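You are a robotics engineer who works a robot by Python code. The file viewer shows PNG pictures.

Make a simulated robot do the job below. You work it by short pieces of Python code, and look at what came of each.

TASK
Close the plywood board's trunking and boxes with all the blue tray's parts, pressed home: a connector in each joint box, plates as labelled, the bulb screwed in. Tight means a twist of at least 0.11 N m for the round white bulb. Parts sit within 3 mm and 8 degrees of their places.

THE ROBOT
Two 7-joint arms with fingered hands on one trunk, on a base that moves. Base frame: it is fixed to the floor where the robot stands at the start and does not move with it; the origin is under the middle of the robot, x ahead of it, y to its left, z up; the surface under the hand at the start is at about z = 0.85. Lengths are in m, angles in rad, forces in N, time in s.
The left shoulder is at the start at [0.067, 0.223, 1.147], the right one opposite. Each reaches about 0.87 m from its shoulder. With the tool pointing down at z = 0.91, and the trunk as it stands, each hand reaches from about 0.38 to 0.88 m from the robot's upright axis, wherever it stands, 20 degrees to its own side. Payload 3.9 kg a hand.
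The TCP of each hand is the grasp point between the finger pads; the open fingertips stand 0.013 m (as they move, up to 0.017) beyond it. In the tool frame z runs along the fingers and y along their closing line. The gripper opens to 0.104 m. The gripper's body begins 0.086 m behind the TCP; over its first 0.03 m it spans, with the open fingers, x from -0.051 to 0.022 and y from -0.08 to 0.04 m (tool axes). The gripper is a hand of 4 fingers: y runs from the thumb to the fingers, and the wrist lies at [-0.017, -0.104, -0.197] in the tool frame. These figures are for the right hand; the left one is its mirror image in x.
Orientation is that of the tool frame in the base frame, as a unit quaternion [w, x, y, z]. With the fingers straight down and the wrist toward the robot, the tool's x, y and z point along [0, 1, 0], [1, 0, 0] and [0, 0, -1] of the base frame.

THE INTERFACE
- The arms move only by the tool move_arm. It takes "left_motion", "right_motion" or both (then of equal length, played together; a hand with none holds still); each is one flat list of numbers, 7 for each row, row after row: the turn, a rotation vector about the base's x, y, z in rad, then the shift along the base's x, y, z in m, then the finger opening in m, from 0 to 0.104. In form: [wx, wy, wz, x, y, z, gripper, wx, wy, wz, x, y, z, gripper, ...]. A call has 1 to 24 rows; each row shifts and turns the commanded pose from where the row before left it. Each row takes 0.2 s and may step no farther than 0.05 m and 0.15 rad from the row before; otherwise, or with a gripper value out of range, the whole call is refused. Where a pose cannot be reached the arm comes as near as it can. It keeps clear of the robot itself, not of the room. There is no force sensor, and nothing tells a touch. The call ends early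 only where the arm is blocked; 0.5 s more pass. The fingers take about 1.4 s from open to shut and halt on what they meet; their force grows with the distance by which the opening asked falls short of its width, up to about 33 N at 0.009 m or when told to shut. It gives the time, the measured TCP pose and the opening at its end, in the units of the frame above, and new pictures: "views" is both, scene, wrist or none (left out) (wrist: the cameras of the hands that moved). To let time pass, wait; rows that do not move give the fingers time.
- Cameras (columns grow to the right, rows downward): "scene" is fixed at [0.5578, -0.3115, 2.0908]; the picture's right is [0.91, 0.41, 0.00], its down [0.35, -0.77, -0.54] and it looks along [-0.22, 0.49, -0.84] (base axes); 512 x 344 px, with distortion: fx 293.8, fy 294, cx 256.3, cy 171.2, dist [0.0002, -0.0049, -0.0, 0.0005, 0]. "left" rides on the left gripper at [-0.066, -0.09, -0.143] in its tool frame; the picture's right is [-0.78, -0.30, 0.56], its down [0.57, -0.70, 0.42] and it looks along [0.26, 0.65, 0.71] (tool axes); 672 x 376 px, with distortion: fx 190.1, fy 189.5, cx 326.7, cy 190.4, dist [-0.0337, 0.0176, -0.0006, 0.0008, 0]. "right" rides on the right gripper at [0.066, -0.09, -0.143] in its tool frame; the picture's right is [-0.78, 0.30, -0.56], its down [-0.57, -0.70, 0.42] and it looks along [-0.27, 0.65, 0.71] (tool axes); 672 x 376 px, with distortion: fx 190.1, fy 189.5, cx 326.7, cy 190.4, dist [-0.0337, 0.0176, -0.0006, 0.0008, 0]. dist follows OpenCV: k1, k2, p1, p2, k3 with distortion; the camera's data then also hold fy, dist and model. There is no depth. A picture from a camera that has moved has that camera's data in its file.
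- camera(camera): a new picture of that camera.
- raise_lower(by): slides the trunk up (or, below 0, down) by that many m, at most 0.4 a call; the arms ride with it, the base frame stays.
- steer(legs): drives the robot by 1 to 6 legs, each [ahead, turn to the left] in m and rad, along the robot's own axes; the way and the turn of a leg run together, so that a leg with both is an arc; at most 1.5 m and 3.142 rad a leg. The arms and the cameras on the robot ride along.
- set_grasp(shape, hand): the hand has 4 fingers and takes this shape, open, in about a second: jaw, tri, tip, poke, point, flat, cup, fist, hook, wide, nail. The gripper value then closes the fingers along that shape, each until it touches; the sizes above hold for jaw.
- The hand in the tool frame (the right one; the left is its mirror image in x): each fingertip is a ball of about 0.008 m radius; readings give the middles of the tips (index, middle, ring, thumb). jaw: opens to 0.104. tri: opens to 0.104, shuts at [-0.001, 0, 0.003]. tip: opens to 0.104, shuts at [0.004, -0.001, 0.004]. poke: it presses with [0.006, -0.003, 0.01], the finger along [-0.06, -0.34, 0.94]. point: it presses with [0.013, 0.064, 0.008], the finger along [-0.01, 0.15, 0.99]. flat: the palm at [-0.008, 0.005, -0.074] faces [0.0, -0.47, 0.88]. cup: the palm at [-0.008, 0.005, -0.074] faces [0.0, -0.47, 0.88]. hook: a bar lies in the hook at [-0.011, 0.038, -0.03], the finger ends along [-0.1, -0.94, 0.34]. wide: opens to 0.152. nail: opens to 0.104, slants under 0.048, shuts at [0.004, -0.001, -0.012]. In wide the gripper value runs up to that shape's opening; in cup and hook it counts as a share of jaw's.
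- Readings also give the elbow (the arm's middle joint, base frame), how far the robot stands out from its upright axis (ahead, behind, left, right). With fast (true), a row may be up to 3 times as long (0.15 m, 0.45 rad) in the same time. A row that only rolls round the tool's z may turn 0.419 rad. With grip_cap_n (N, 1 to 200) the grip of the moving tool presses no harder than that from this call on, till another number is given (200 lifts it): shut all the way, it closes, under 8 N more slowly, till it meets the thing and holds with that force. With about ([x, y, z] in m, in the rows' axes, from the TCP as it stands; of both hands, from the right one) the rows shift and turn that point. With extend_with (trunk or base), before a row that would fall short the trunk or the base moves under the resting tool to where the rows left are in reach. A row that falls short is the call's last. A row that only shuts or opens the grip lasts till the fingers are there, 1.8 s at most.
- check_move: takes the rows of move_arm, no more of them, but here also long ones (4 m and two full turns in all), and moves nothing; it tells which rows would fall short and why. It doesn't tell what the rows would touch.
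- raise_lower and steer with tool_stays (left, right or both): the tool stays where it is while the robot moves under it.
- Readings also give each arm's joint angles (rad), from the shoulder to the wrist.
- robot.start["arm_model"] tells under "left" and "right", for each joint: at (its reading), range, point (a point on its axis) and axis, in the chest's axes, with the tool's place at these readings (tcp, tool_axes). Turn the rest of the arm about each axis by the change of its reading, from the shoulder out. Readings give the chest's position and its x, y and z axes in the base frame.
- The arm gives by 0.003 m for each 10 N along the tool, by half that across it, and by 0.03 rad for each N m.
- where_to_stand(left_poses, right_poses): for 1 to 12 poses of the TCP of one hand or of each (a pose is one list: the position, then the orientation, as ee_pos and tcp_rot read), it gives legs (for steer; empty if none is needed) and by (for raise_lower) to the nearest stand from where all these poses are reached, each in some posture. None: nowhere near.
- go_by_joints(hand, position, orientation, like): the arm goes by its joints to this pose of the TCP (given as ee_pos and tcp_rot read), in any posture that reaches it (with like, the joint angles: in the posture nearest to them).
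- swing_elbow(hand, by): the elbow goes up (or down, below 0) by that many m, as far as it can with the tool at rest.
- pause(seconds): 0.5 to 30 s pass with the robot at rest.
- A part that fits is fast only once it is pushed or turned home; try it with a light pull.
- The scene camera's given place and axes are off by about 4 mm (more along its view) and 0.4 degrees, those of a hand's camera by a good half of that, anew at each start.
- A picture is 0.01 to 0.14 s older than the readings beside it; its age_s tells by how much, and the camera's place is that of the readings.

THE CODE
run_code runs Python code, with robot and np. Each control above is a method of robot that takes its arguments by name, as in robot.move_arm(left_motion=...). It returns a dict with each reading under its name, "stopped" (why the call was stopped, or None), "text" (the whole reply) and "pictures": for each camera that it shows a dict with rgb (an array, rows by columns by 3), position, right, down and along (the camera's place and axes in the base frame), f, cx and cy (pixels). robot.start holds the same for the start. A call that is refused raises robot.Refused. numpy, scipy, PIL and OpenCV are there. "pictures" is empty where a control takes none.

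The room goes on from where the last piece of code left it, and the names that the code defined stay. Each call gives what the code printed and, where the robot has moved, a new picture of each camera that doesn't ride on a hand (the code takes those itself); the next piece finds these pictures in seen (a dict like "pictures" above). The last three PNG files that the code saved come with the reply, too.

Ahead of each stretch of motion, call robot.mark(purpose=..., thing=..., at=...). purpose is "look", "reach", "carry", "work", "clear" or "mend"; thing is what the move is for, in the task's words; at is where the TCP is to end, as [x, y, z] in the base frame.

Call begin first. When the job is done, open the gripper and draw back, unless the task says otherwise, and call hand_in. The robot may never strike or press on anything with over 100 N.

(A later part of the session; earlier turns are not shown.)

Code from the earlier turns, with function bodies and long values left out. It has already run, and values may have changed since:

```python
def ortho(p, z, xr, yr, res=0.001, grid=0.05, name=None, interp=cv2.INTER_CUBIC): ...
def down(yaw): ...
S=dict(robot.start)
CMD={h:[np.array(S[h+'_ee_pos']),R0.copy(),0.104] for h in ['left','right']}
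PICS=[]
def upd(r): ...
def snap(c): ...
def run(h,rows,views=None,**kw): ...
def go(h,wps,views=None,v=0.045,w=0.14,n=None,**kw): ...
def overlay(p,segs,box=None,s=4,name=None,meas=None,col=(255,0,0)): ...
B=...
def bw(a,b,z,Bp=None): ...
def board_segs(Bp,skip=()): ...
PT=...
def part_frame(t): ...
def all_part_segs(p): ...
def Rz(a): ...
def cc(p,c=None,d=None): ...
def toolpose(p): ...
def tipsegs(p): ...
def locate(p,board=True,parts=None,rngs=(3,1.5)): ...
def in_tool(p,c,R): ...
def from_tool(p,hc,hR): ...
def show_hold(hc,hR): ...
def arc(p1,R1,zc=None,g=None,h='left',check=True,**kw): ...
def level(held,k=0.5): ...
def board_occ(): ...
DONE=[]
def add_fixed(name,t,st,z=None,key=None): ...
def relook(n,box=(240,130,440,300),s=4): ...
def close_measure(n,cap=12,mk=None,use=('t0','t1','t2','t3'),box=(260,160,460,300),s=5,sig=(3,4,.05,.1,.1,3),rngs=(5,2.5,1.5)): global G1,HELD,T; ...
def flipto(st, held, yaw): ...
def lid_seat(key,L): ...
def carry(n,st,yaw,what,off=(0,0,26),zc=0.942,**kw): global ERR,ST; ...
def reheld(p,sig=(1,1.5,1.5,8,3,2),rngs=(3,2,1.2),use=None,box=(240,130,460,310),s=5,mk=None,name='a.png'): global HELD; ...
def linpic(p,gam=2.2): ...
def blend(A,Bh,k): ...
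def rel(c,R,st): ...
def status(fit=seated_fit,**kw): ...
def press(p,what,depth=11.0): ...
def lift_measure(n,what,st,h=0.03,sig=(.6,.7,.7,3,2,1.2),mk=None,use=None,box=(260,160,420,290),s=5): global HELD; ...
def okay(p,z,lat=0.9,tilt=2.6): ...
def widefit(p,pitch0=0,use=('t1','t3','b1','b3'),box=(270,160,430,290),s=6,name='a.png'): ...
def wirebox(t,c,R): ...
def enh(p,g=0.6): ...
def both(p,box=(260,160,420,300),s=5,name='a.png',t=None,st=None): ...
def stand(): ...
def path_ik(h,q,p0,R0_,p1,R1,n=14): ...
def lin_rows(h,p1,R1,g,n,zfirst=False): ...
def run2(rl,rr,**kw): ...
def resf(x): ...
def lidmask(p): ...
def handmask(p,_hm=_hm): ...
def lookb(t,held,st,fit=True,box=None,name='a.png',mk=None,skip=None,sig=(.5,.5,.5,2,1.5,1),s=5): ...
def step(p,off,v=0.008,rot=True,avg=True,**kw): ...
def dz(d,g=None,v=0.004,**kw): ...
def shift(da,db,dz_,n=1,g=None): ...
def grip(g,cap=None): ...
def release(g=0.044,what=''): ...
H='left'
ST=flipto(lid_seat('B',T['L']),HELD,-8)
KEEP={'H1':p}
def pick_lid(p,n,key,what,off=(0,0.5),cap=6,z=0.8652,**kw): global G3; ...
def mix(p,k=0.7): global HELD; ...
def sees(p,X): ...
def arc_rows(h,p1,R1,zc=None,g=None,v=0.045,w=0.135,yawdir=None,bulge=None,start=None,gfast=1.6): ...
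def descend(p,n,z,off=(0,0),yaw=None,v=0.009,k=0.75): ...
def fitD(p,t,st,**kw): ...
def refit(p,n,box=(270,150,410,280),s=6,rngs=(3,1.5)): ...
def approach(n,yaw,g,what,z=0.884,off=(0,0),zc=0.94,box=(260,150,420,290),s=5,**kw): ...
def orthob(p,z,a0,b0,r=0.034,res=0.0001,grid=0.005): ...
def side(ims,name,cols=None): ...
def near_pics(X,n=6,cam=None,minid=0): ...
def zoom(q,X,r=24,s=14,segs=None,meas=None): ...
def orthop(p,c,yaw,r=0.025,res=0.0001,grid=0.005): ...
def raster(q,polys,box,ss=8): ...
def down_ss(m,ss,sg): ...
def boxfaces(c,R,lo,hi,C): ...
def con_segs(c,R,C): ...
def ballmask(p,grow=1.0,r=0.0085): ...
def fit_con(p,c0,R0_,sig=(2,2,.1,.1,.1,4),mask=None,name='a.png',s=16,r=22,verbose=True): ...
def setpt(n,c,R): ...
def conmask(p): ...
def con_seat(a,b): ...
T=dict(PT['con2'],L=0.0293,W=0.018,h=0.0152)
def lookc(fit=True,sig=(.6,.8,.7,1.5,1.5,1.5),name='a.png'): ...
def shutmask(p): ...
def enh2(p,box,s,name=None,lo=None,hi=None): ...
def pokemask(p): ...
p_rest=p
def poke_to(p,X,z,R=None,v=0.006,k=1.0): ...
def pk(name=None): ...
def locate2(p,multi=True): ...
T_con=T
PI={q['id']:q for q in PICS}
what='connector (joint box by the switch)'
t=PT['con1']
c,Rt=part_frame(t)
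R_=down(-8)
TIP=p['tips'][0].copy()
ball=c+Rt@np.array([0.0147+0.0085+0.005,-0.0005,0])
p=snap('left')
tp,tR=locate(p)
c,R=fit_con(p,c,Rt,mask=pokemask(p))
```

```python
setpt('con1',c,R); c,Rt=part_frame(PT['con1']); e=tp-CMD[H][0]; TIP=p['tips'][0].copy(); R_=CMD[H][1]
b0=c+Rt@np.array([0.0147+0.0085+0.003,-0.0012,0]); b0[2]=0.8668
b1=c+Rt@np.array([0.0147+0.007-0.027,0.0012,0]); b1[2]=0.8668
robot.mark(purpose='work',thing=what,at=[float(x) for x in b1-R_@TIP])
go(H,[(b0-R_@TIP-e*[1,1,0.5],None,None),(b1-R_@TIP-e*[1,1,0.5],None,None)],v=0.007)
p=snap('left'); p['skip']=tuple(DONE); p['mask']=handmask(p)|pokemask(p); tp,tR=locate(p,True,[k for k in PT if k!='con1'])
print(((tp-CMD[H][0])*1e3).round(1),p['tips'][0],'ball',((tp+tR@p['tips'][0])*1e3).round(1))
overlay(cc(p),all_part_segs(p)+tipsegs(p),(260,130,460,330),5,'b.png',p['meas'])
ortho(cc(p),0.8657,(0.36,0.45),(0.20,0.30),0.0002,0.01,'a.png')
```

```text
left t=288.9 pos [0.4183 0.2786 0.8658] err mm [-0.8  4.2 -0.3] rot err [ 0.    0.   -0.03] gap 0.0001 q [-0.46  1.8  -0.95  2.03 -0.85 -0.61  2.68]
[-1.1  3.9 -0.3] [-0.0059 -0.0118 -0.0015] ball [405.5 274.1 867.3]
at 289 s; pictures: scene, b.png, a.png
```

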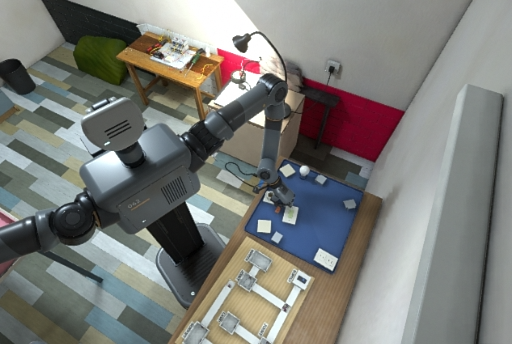

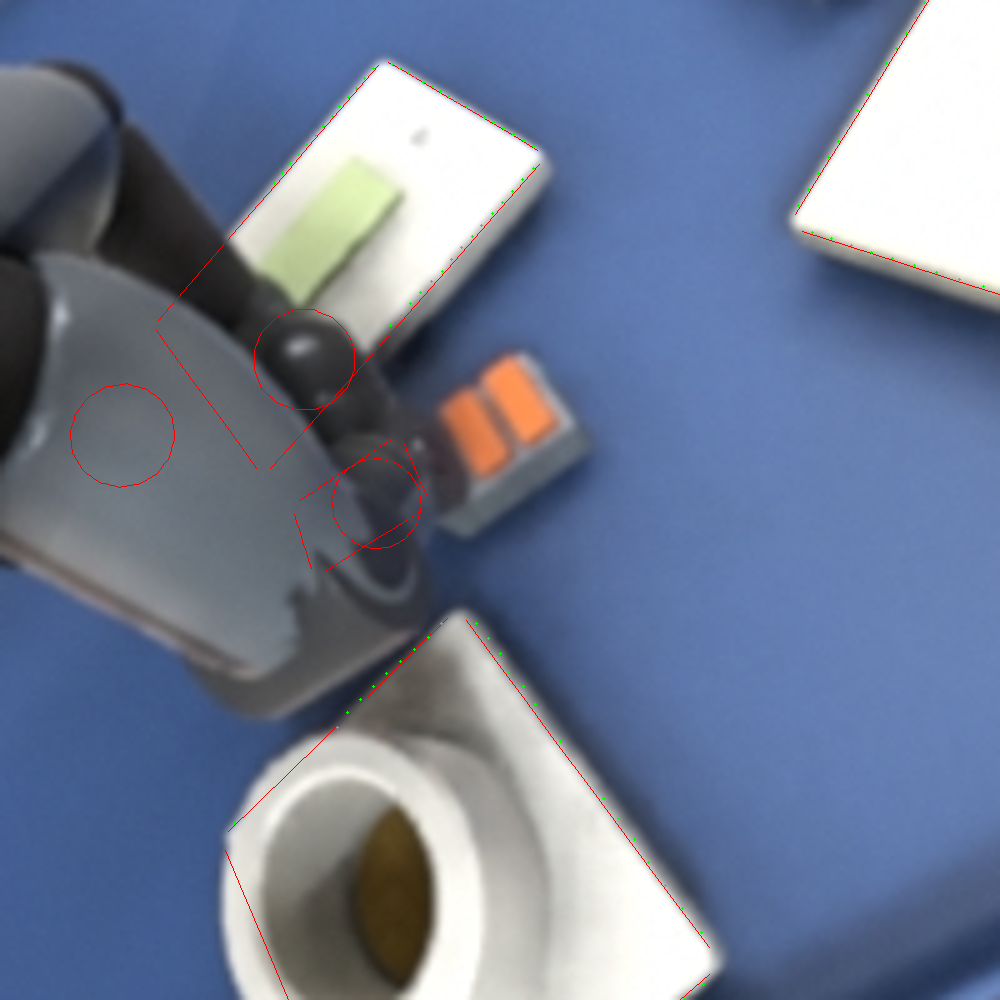

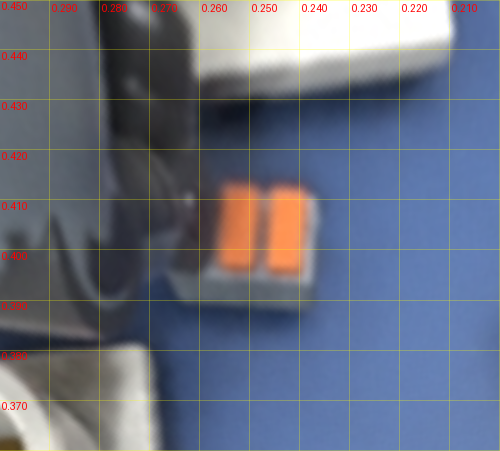

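```python
go(H,[(CMD[H][0]+[-0.0012,-0.016,0],None,None)],v=0.007)
PT['con1'].update(x=0.4035,y=0.2367,yaw=86)
robot.mark(purpose='reach',thing=what,at=[0.4035,0.2367,0.87])
go(H,[(CMD[H][0]+[0.001,0.003,0.012],None,None),(np.array([0.4055,0.235,0.915]),None,None)],v=0.02)
r=upd(robot.set_grasp(shape='tri',hand='left')); CMD[H][2]=0.104; print(r['left_finger_gap'],r['left_fingertips'])
p=snap('left'); p['skip']=tuple(DONE); tp,tR=locate(p,True,[k for k in PT if k!='con1'])
c,R=fit_con(p,*part_frame(PT['con1']),sig=(3,3,.1,.1,.1,8),mask=np.zeros((376,672),np.uint8)); print(c,np.degrees(np.arctan2(R[1,0],R[0,0])),((tp-CMD[H][0])*1e3).round(1))
overlay(cc(p),all_part_segs(p)+tipsegs(p),(260,130,460,330),5,'b.png',p['meas'])
```

```text
left t=289.9 pos [0.4173 0.2613 0.8681] err mm [-0.6  2.9  2. ] rot err [ 0.    0.   -0.03] gap 0.0001 q [-0.44  1.77 -0.96  2.07 -0.78 -0.64  2.58]
left t=291.2 pos [0.4038 0.2378 0.9154] err mm [-1.7  2.8  0.4] rot err [ 0.    0.   -0.03] gap 0.0001 q [-0.47  1.97 -0.95  2.28 -0.72 -0.73  2.62]
0.0939 [[-0.0125, 0.056, 0.0037], [0.0107, 0.0559, 0.0039], [0.0298, -0.007, -0.0541], [-0.0017, -0.0568, 0.0013]]
con dx [-0.44 -1.23  0.    0.    0.    2.35] sd [0.08 0.12 0.1  0.1  0.1  0.51] rms 6.7 k [108.  93.  21. -11.  11.  -2.] n 493
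[0.40469964 0.23617495 0.86569457] 88.35108196075232 [-1.7  3.2  0.2]
at 293 s; pictures: scene, a.png, b.png
```

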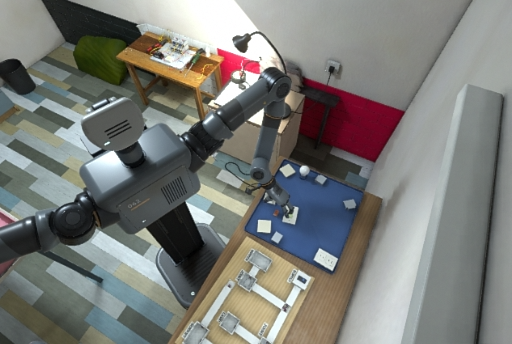

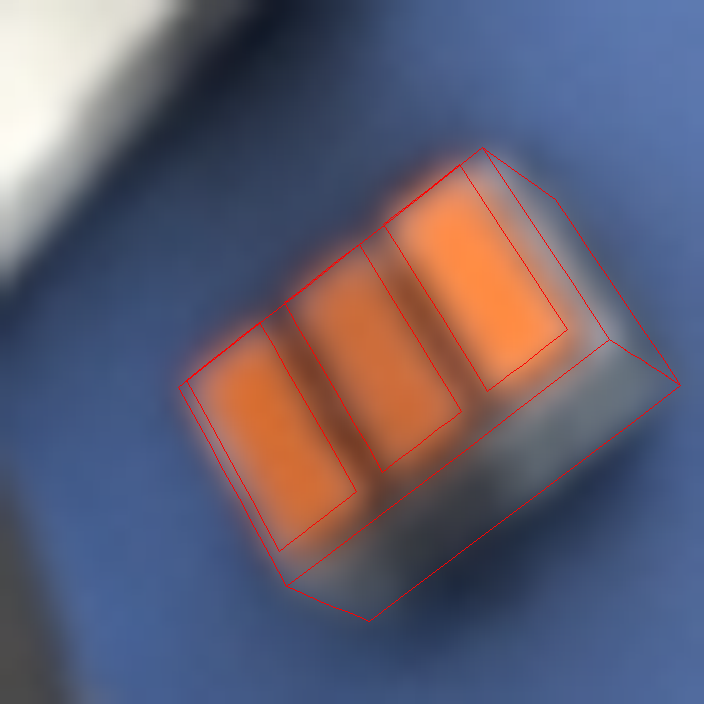

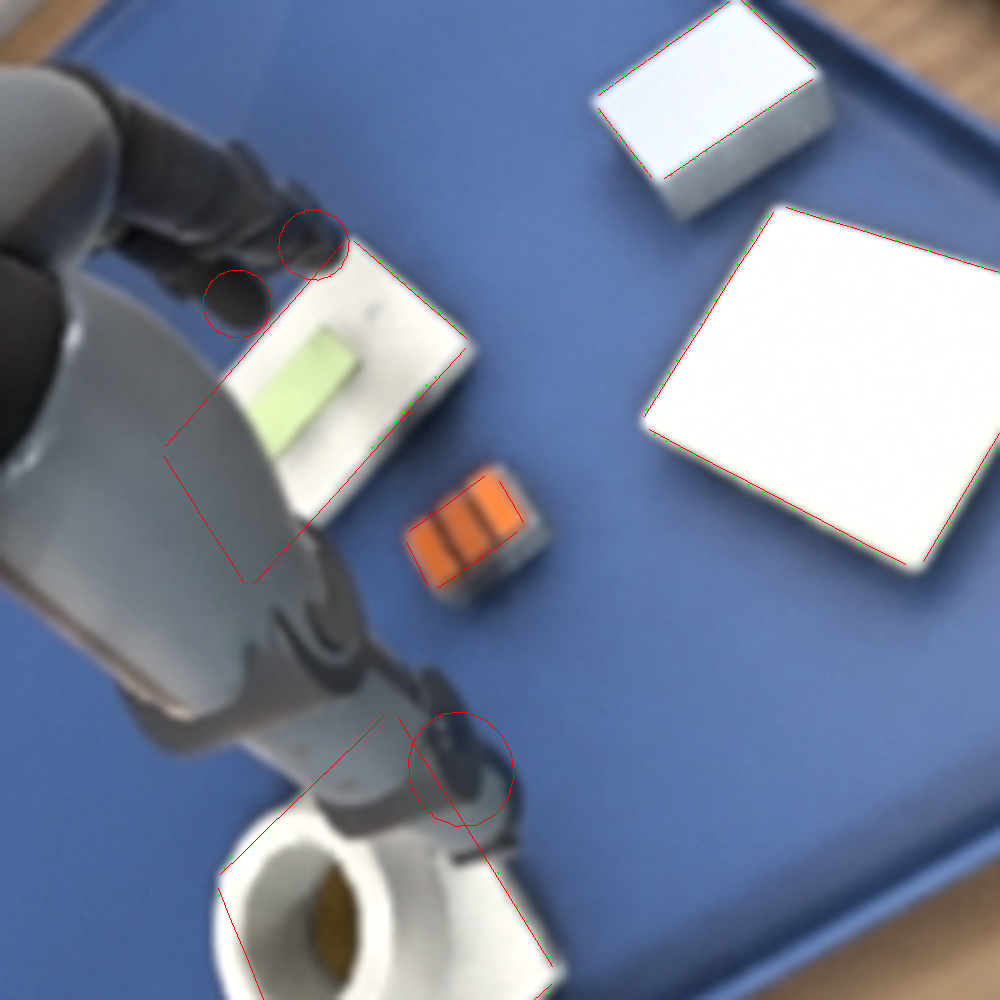

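```python
setpt('con1',c,R); t=PT['con1']; R_=down(t['yaw']-90); e=tp-CMD[H][0]
pos=np.array([t['x'],t['y'],0.884])+R_@np.array([-1.3,-1.8,0])*1e-3
rows=lin_rows(H,pos-e,R_,0.026,7); rows[:,6]=np.maximum(0.026,0.104-0.02*np.arange(1,8)); run(H,rows)
p=relook('con1',(280,160,410,280),7); tp,tR=toolpose(p); setpt('con1',c,R); print('in tool',(tR.T@(c-tp)*1e3).round(1),S['left_finger_gap'])
if abs(S['left_finger_gap']-0.026)<0.003:
    descend(p,'con1',0.8693,(-1.3,-1.8),v=0.008,k=0.85)
    q=snap('left'); q['skip']=tuple(DONE); tp,tR=locate(q,True,[k for k in PT if k!='con1']); print(tp.round(4),((tp-CMD[H][0])*1e3).round(1),'in tool',(tR.T@(c-tp)*1e3).round(1))
    if tp[2]<0.8708:
        grip(0.0,4); upd(robot.pause(seconds=0.5))
        q=snap('left'); q['skip']=tuple(DONE); tp,tR=locate(q,True,[k for k in PT if k!='con1']); print(tp.round(4),S['left_finger_gap'],np.round(q['tips'][[0,1,3]]*1e3,1).tolist())
        c,R=fit_con(q,c+tR@np.array([0,-0.002,0]),R,mask=conmask(q)); HELD=in_tool(q,c,R); show_hold(*HELD)
    overlay(cc(q),tipsegs(q),(280,160,410,280),7,'b.png')
```

```text
left t=294.6 pos [0.4045 0.2351 0.8842] err mm [-0.   3.4  0.4] rot err [ 0.08 -0.08  0.03] gap 0.0254 q [-0.45  1.77 -0.96  2.23 -0.6  -0.81  2.46]
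con1 moved 0.0 0.0 0.0 pts 0 tool vs cmd [-0.9  3.9  0. ] tips [[-8.7, 16.6, 3.6], [11.2, 17.3, 3.1], [-1.9, -17.0, 1.8]]
in tool [ 0.5  1.  18.2] 0.0254
left t=295.5 pos [0.4033 0.2346 0.8709] err mm [-0.5  3.3  1.5] rot err [-0.   -0.16  0.03] gap 0.0244 q [-0.4   1.72 -1.01  2.19 -0.61 -0.82  2.44]
[0.402  0.2344 0.871 ] [-1.8  3.1  1.6] in tool [1.8 2.6 5.3]
at 296 s; pictures: scene, a.png, b.png
```

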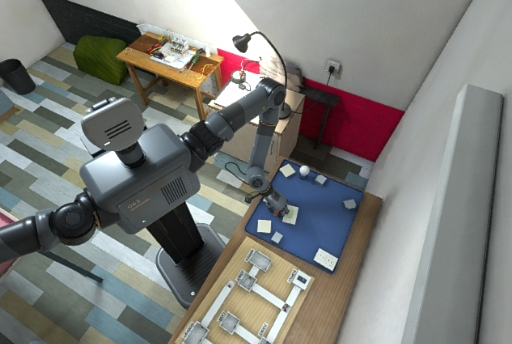

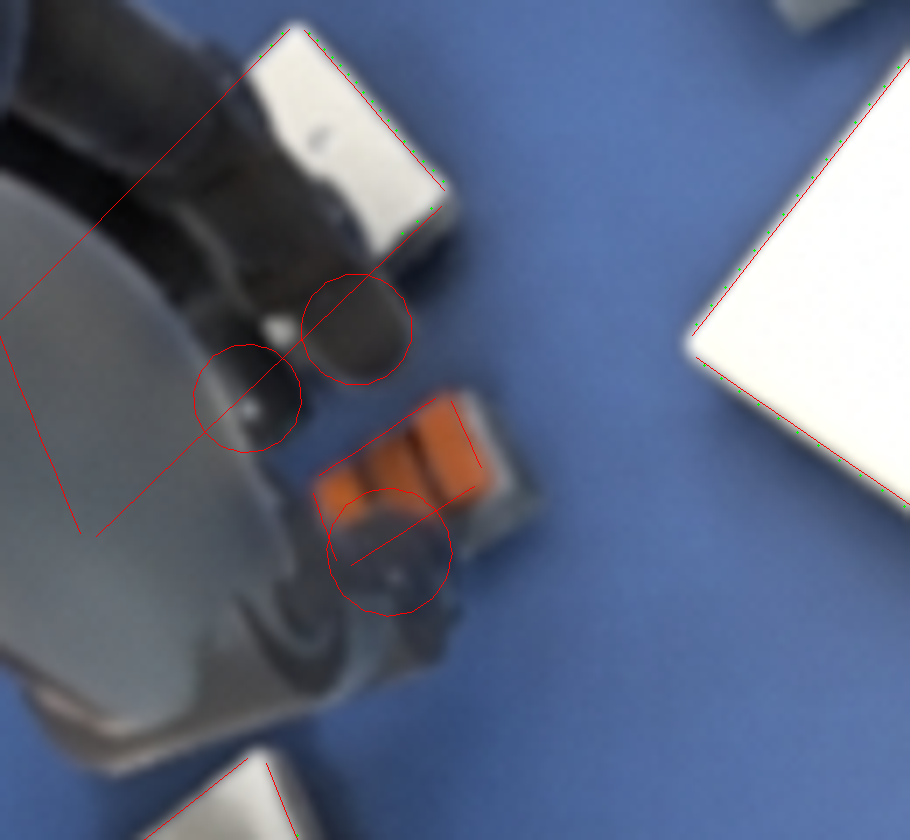

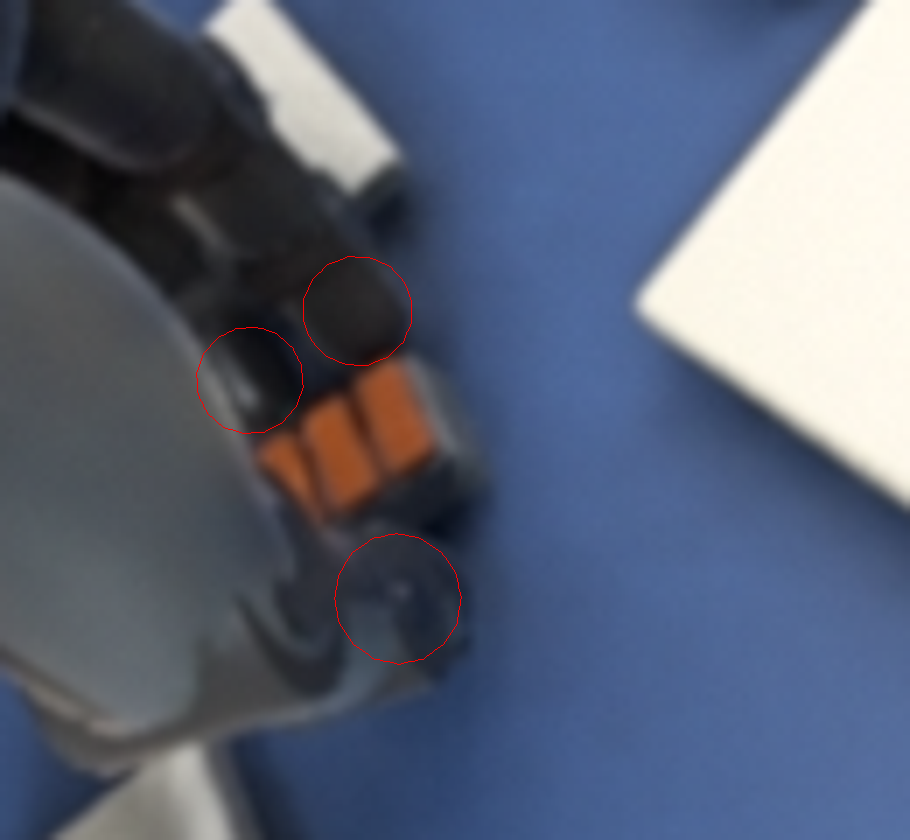

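```python
grip(0.0,4); upd(robot.pause(seconds=0.5))
q=snap('left'); q['skip']=tuple(DONE); tp,tR=locate(q,True,[k for k in PT if k!='con1']); print(tp.round(4),S['left_finger_gap'],np.round(q['tips'][[0,1,3]]*1e3,1).tolist())
c0=c+tR@np.array([0,-0.003,0]); c,R=fit_con(q,c0,R,mask=conmask(q)); HELD=in_tool(q,c,R); show_hold(*HELD)
robot.mark(purpose='carry',thing=what,at=[float(x) for x in bw(B['a2'],B['bt'],0.897)])
go(H,[(CMD[H][0]+[0,0,0.02],None,None)],v=0.01)
q=snap('left'); c,R=fit_con(q,*from_tool(q,*HELD),sig=(.6,1,.7,2,2,1.5),mask=conmask(q),name='b.png'); HELD=in_tool(q,c,R); show_hold(*HELD)
```

```text
left t=297.0 pos [0.4029 0.2347 0.8704] err mm [-0.9  3.4  1. ] rot err [ 0.08 -0.08  0.03] gap 0.0141 q [-0.4   1.71 -1.01  2.19 -0.61 -0.82  2.44]
[0.402  0.2346 0.8702] 0.0142 [[-7.9, 14.7, 3.8], [11.2, 15.1, 3.9], [0.0, -16.1, 2.2]]
con dx [ 0.22 -0.58  0.    0.    0.   -0.29] sd [0.13 0.23 0.1  0.1  0.1  1.05] rms 4.9 k [62. 39. -0.  6.  8. -0.] n 326
in tool [1.87 0.2  4.53] rot [-0.15  0.2  -0.34]
left t=298.3 pos [0.4022 0.2346 0.8897] err mm [-1.6  3.3  0.3] rot err [ 0.08 -0.08  0.03] gap 0.0142 q [-0.42  1.81 -0.99  2.25 -0.6  -0.82  2.49]
con dx [-0.09  0.03  0.04  0.01 -1.43  0.42] sd [0.27 0.44 0.54 1.52 1.39 0.92] rms 4.9 k [59. 38.  1.  6.  7. -0.] n 331
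in tool [1.79 0.17 4.49] rot [1.28 0.21 0.08]
at 298 s; pictures: scene, a.png, b.png
```

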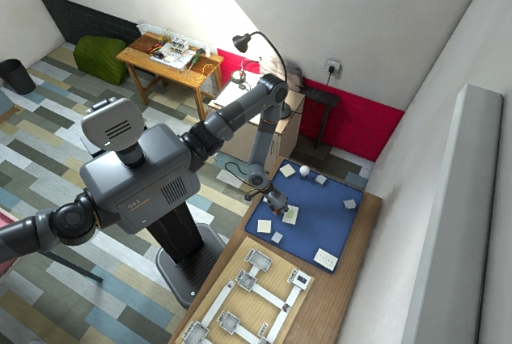

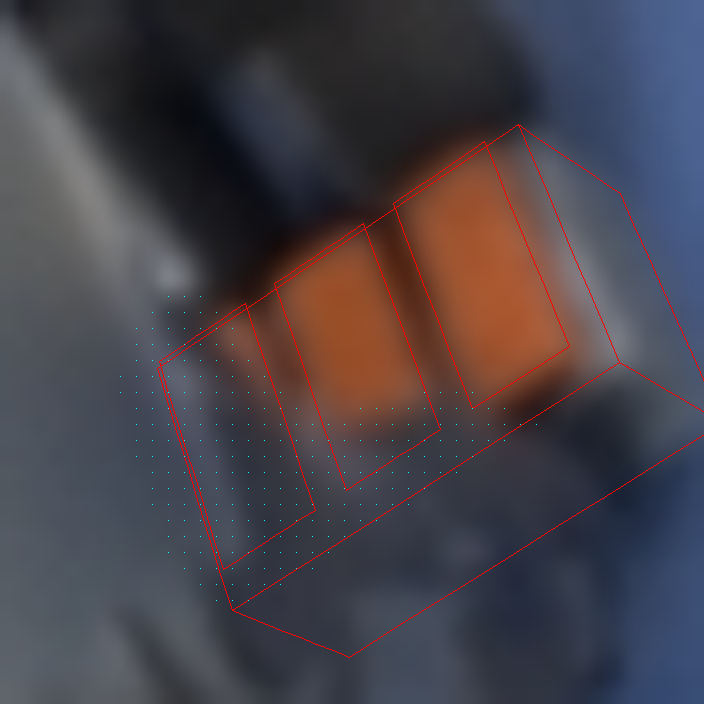

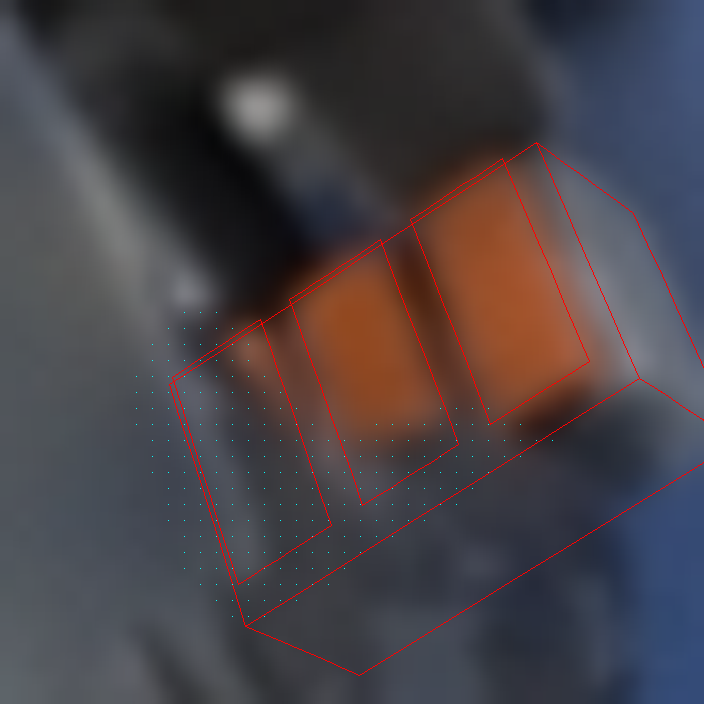

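```python
HELD=level(HELD,0.3); T=T_con
carry('con1',con_seat(B['a2'],B['bt']),-8,what,off=(2.0,-2.4,24),zc=0.925,bulge=[0.02,0])
p=lookc(name='c.png'); mix(p,0.6)
step(p,(0.2,0,15.5),avg=False,v=0.005)
p=lookc(); overlay(cc(p),board_segs(B,tuple(DONE))+tipsegs(p),(260,150,430,310),6,'b.png')
```

```text
left t=300.9 pos [ 0.4154 -0.0958  0.9076] err mm [-0.6  1.6  1.4] rot err [ 0.07  0.03 -0.16] gap 0.013 q [ 0.29  0.75 -1.22  2.12 -0.14 -1.53  1.68]
tool [ 0.4147 -0.0953  0.9071] vs cmd [-1.3  2.   0.8] [ 0.31 -0.17  0.18] n [147, 43, 171, 62, 118, 105, 10, 51] gap 0.013 [[-8.4, 14.4, 4.5], [11.5, 14.3, 4.8], [0.0, -16.1, 2.2]]
pred [ 0.4  -0.54 25.36] [ 0.33 -0.12  0.18]
con dx [ 0.43  1.05  0.06 -0.65 -0.55  0.88] sd [0.24 0.4  0.55 1.31 1.23 0.97] rms 5.1 k [54. 29.  1.  8. 20. -5.] n 309
seen [-0.65 -0.1  25.42] [ 0.89 -0.78  1.06]
left t=301.7 pos [ 0.4144 -0.0954  0.8975] err mm [-2.1  1.7  1.2] rot err [0.07 0.28 0.13] gap 0.013 q [ 0.28  0.76 -1.22  2.1  -0.14 -1.48  1.69]
tool [ 0.4151 -0.0947  0.898 ] vs cmd [-1.4  2.4  1.7] [ 0.12 -0.02  0.38] n [144, 40, 172, 85, 118, 103, 9, 50] gap 0.013 [[-8.4, 14.4, 4.5], [11.5, 14.3, 4.8], [0.0, -16.1, 2.2]]
pred [ 0.05  0.32 16.32] [-0.21  0.12  0.2 ]
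con dx [ 0.22  0.51 -0.05 -0.47  0.27  0.28] sd [0.26 0.4  0.57 1.29 1.25 0.95] rms 4.4 k [49. 27. -2.  8. 17. -4.] n 306
seen [-0.46  0.53 16.27] [-0.49 -0.36  0.48]
at 302 s; pictures: scene, c.png, a.png, b.png
```

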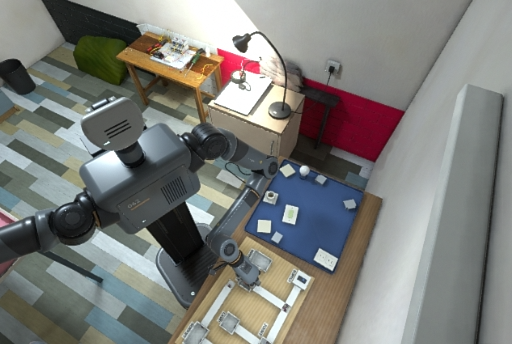

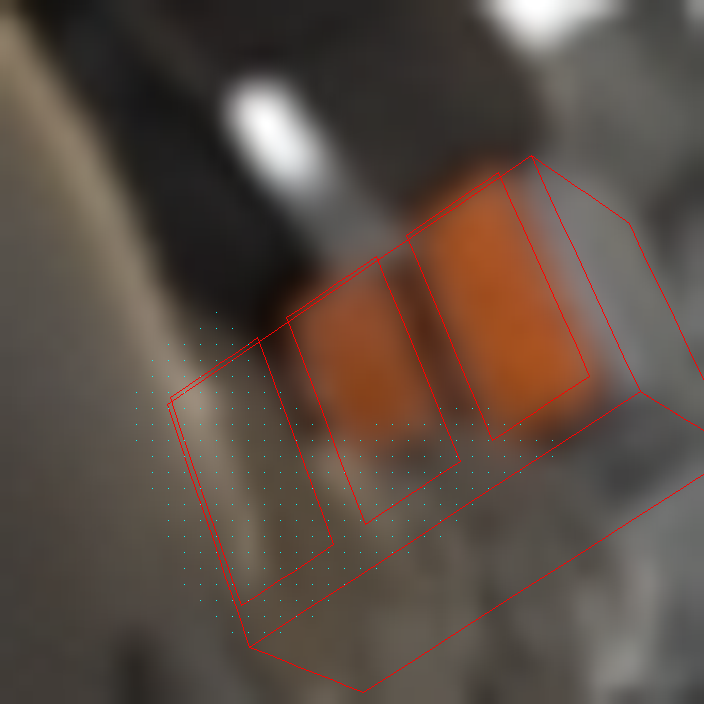

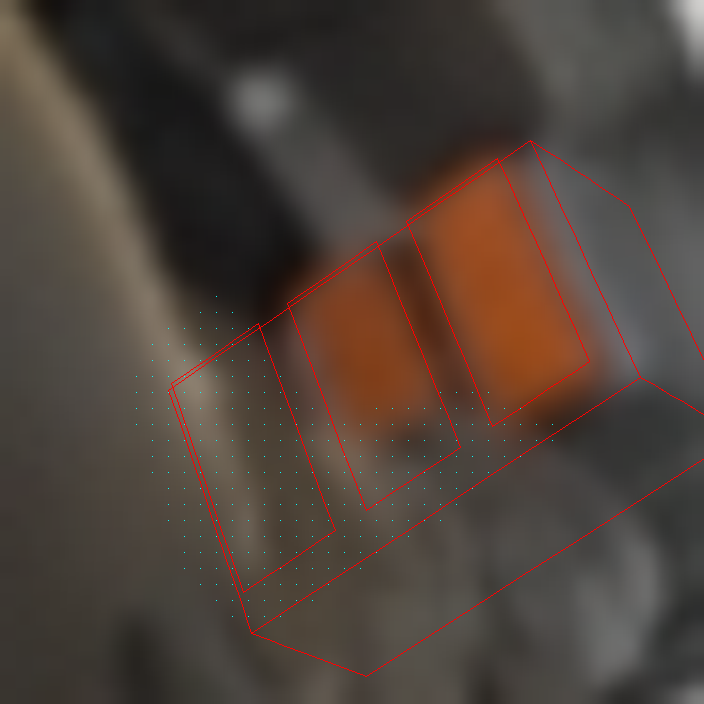

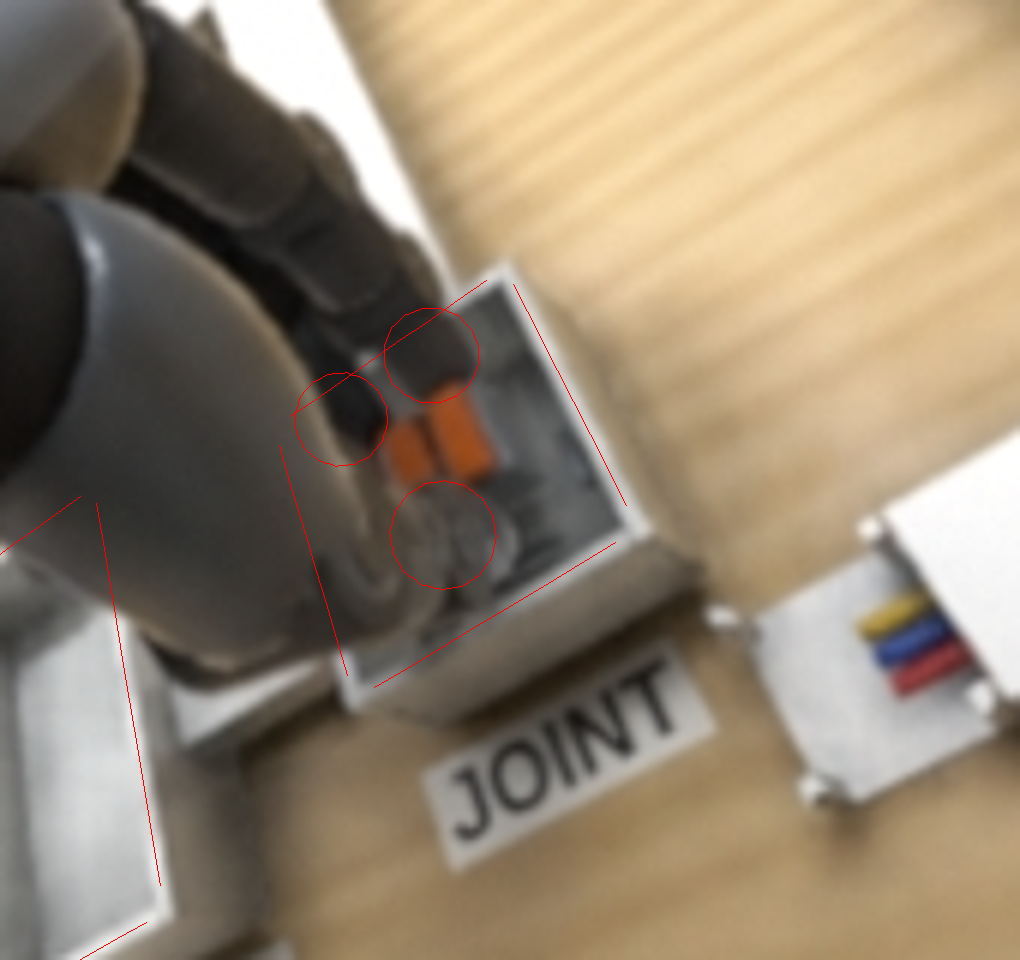

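```python
mix(p,0.7)
shift(1.1,-0.7,1.0)
p=lookc(name='c.png')
d_,a_=rel(*p['seen'],ST)
if -0.1<d_[0]<1.1 and abs(d_[1])<0.65:
    grip(0.021); upd(robot.pause(seconds=0.5))
    p=lookc(fit=False); 
    c,R=fit_con(p,ST[0]+[0,0,0.001],ST[1],sig=(.7,.7,3,.1,.1,2),mask=conmask(p)|ballmask(p)); print(*rel(c,R,ST))
overlay(cc(p),board_segs(B,tuple(DONE))+con_segs(*ST,cc(p)['position']),(290,180,400,290),9,'b.png')
```

```text
left t=302.2 pos [ 0.4156 -0.0944  0.8999] err mm [-1.9  3.5  2.6] rot err [0.05 0.12 0.13] gap 0.013 q [ 0.28  0.76 -1.22  2.1  -0.14 -1.48  1.68]
tool [ 0.4165 -0.095   0.8986] vs cmd [-1.   2.9  1.3] [ 0.09 -0.04  0.39] n [145, 39, 170, 62, 119, 103, 8, 51] gap 0.013 [[-8.4, 14.4, 4.5], [11.5, 14.3, 4.8], [0.0, -16.1, 2.2]]
pred [ 1.09  0.37 16.9 ] [-0.43 -0.24  0.41]
con dx [ 0.05  0.27  0.01 -0.68  0.46  0.3 ] sd [0.25 0.41 0.56 1.26 1.27 0.99] rms 4.5 k [48. 27. -3.  9. 17. -3.] n 305
seen [ 0.81  0.41 16.91] [-0.88 -0.92  0.71]
left t=303.5 pos [ 0.4152 -0.0946  0.9003] err mm [-2.3  3.3  3. ] rot err [0.05 0.12 0.13] gap 0.0202 q [ 0.28  0.76 -1.22  2.1  -0.14 -1.48  1.68]
tool [ 0.4159 -0.0951  0.8992] vs cmd [-1.6  2.8  1.9] [ 0.11 -0.1   0.4 ] n [142, 36, 171, 62, 117, 103, 9, 49] gap 0.0202 [[-8.4, 17.9, 4.2], [12.0, 18.6, 4.5], [1.4, -19.9, 2.7]]
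pred [ 0.54  0.15 17.46] [-0.41 -0.29  0.42]
con dx [1.77 0.77 4.21 0.   0.   3.97] sd [0.33 0.55 0.94 0.1  0.1  1.27] rms 6.9 k [ 48.  43.  -4.  15.  20. -11.] n 221
[-0.77  1.77  5.21] [0.   0.   3.97]
at 304 s; pictures: scene, c.png, a.png, b.png
```

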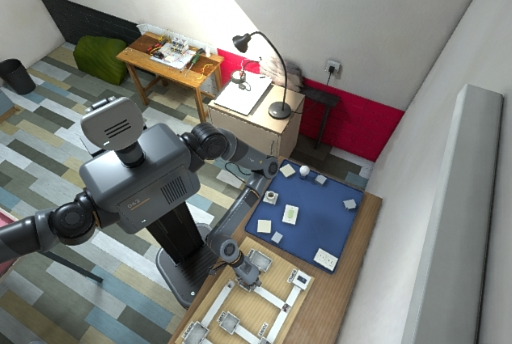

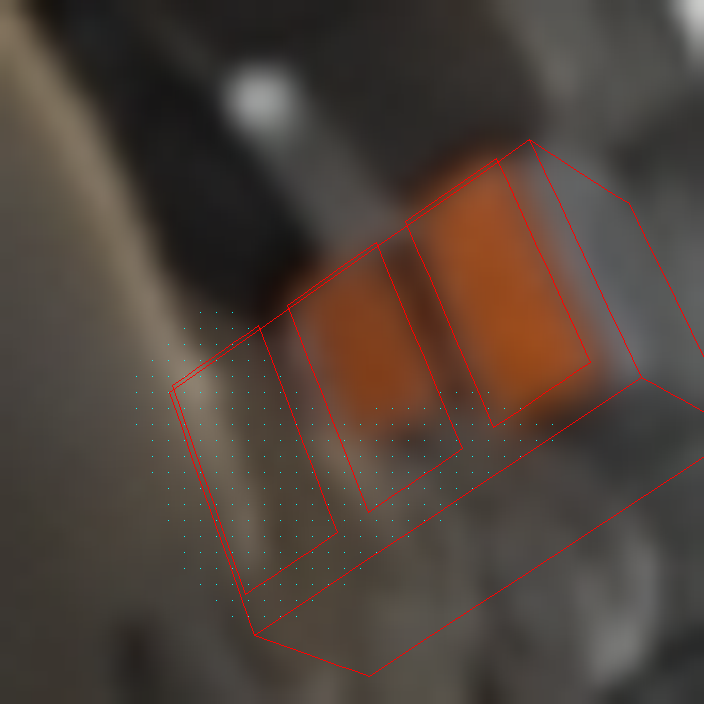

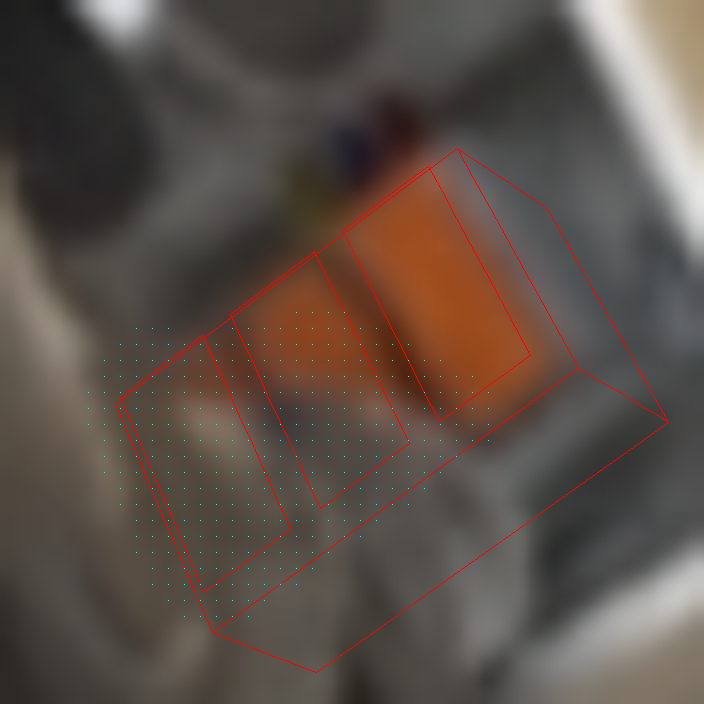

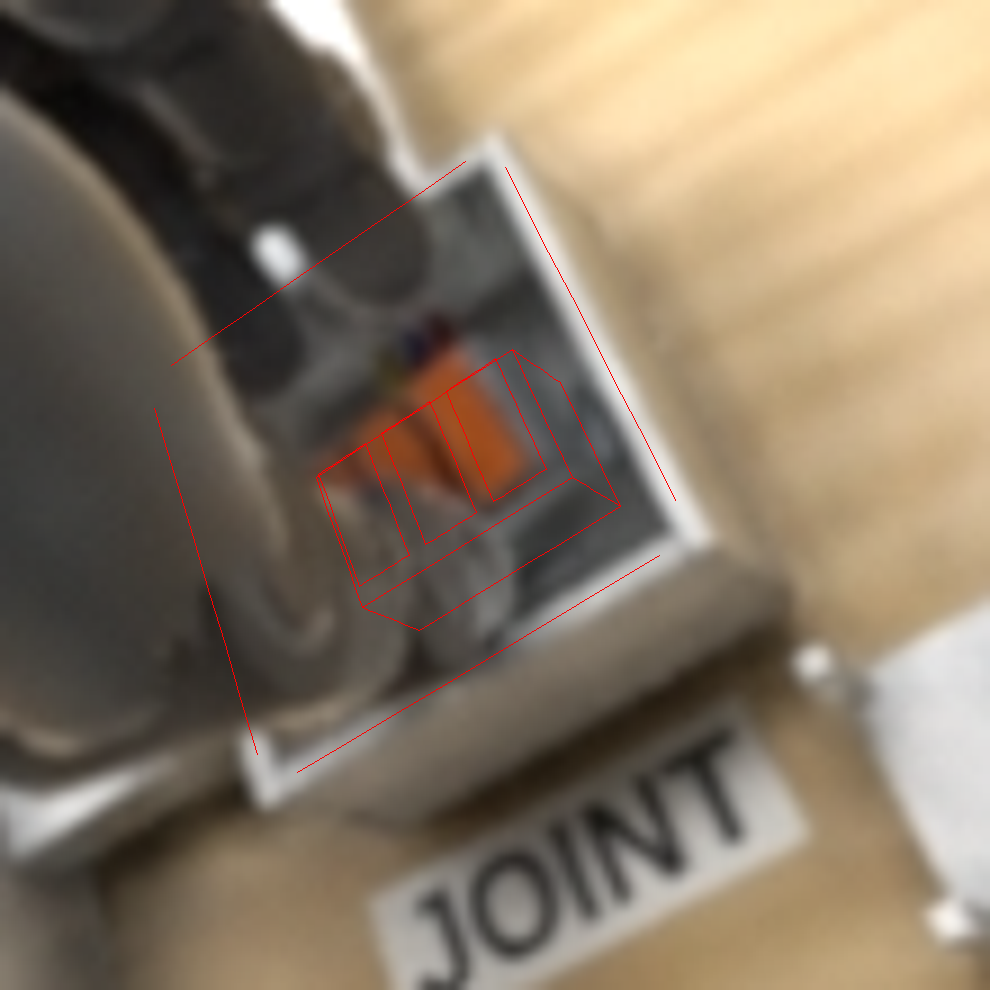

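```python
pa=p
robot.mark(purpose='mend',thing=what,at=[float(x) for x in ST[0]+[0.011,0.005,0.014]])
go(H,[(CMD[H][0]+[0,0,0.010],None,None),(CMD[H][0]+Rz(B['yaw'])@[0.010,0.012,0.020],None,None)],v=0.012)
p=lookc(fit=False); pb=p
c,R=fit_con(p,ST[0]+[0,0.001,0.003],ST[1],sig=(2,2,3,10,8,6),mask=conmask(p)|ballmask(p)); print(*rel(c,R,ST))
side([enh2(pa,(312,200,368,266),12),enh2(p,(322,205,378,271),12)],'b.png')
```

```text
left t=305.1 pos [ 0.4288 -0.0854  0.9185] err mm [-0.3  2.   1.2] rot err [-0.2   0.06  0.13] gap 0.0208 q [ 0.27  0.81 -1.17  2.16 -0.09 -1.5   1.65]
tool [ 0.4285 -0.0844  0.9195] vs cmd [-0.5  3.1  2.1] [ 0.05 -0.04  0.37] n [152, 53, 162, 63, 117, 96, 6, 11, 49] gap 0.0208 [[-8.4, 17.9, 4.2], [11.0, 18.5, 3.7], [1.4, -19.9, 2.7]]
pred [11.56 12.55 37.75] [-0.47 -0.24  0.39]
con dx [  0.04   1.39   2.44 -12.22  11.21   3.89] sd [0.31 0.42 1.03 2.12 1.1  0.65] rms 5.1 k [73. 43. -4. 14. 10. -6.] n 543
[-1.53  1.03  5.44] [-11.21 -12.22   3.89]
at 305 s; pictures: scene, a.png, b.png
```

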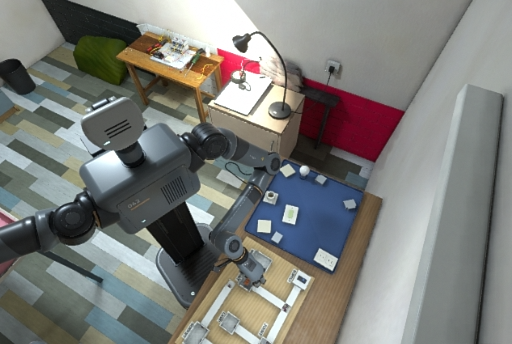

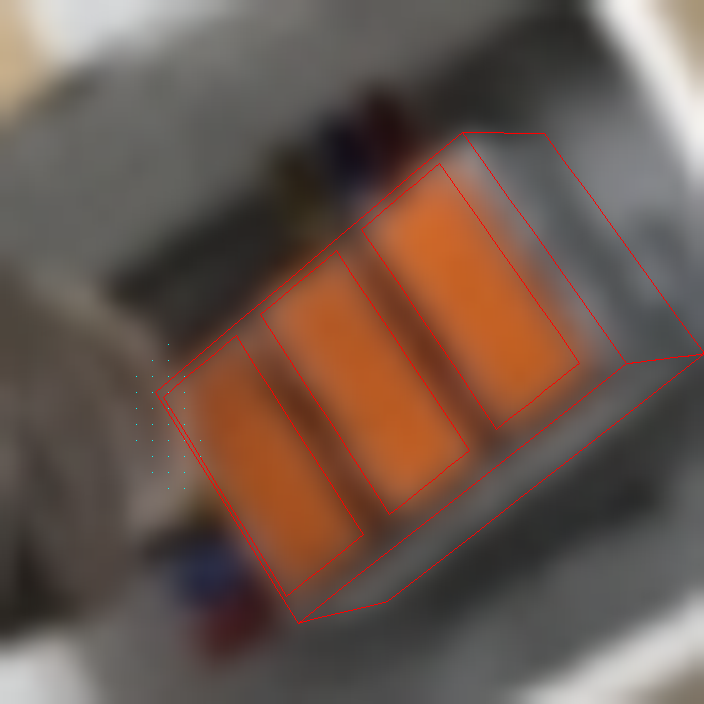

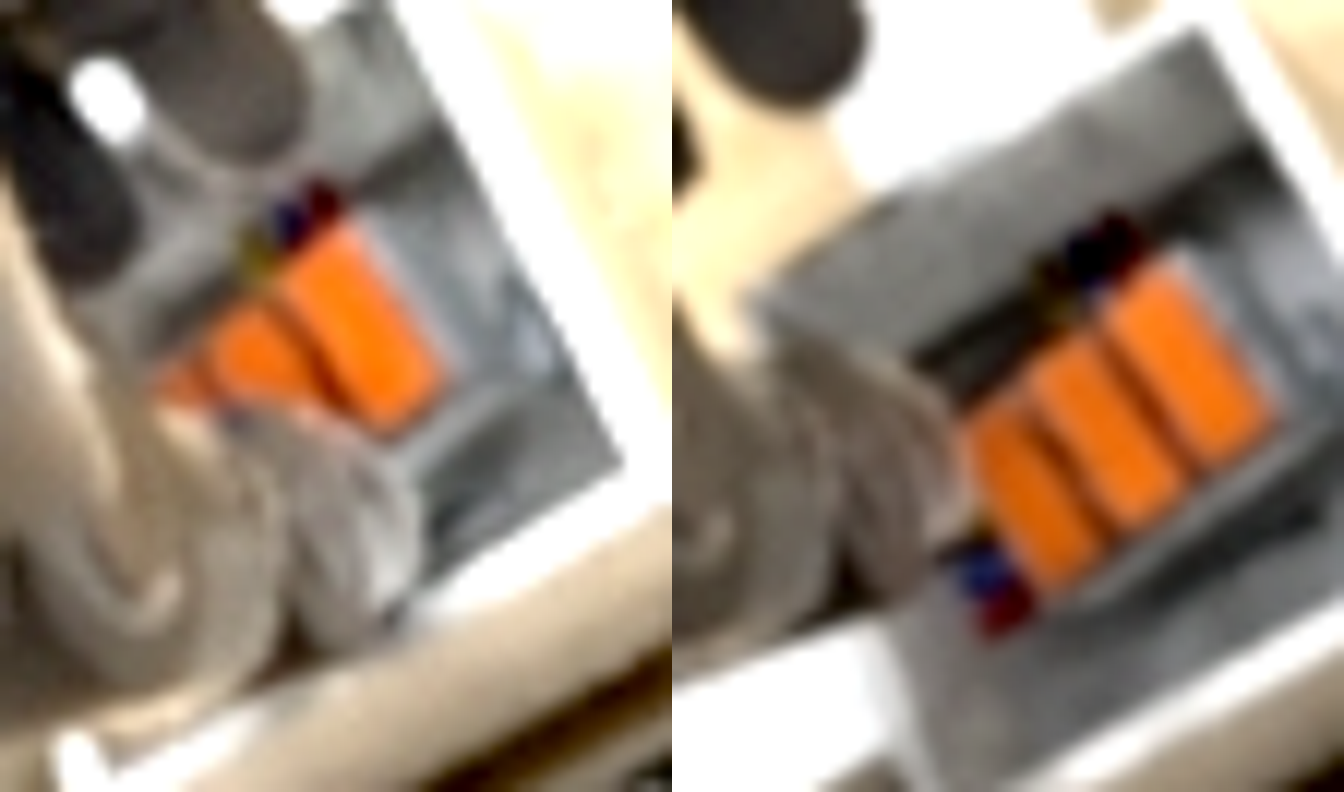

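```python
r=upd(robot.set_grasp(shape='poke',hand='left')); CMD[H][2]=0.0
tp,tR=toolpose(pb); e=tp-CMD[H][0]; TIP=np.array([-0.0059,-0.0115,-0.0015]); R_=down(B['yaw'])
ball=ST[0]+Rz(B['yaw'])@np.array([0.0095,-0.002,0.027])
go(H,[(ball-R_@TIP-e,R_,None)],v=0.005,grip_cap_n=200)
p=pk(); pc=p
c,R=fit_con(p,c,R,sig=(1,1,2,3,3,2),mask=pokemask(p)); print(*rel(c,R,ST))
overlay(cc(p),board_segs(B,tuple(DONE))+tipsegs(p),(290,180,400,290),9,'b.png')
```

```text
left t=308.0 pos [ 0.4352 -0.0908  0.902 ] err mm [-1.5  4.3  1.4] rot err [ 0.01  0.16 -0.16] gap 0.0 q [ 0.29  0.77 -1.18  2.08 -0.11 -1.48  1.66]
vs cmd [-1.5  3.1  0.9] ball [10.7 -1.7 25.3] tip [-5.4, -9.4, -1.0]
con dx [-0.47  0.24  0.35  0.92 -0.92  0.14] sd [0.64 0.32 1.12 1.87 1.68 0.88] rms 6.6 k [39. 21. -7. 15. 32. -9.] n 487
[-1.82  0.61  5.81] [-10.34 -11.26   4.04]
at 308 s; pictures: scene, a.png, b.png
```

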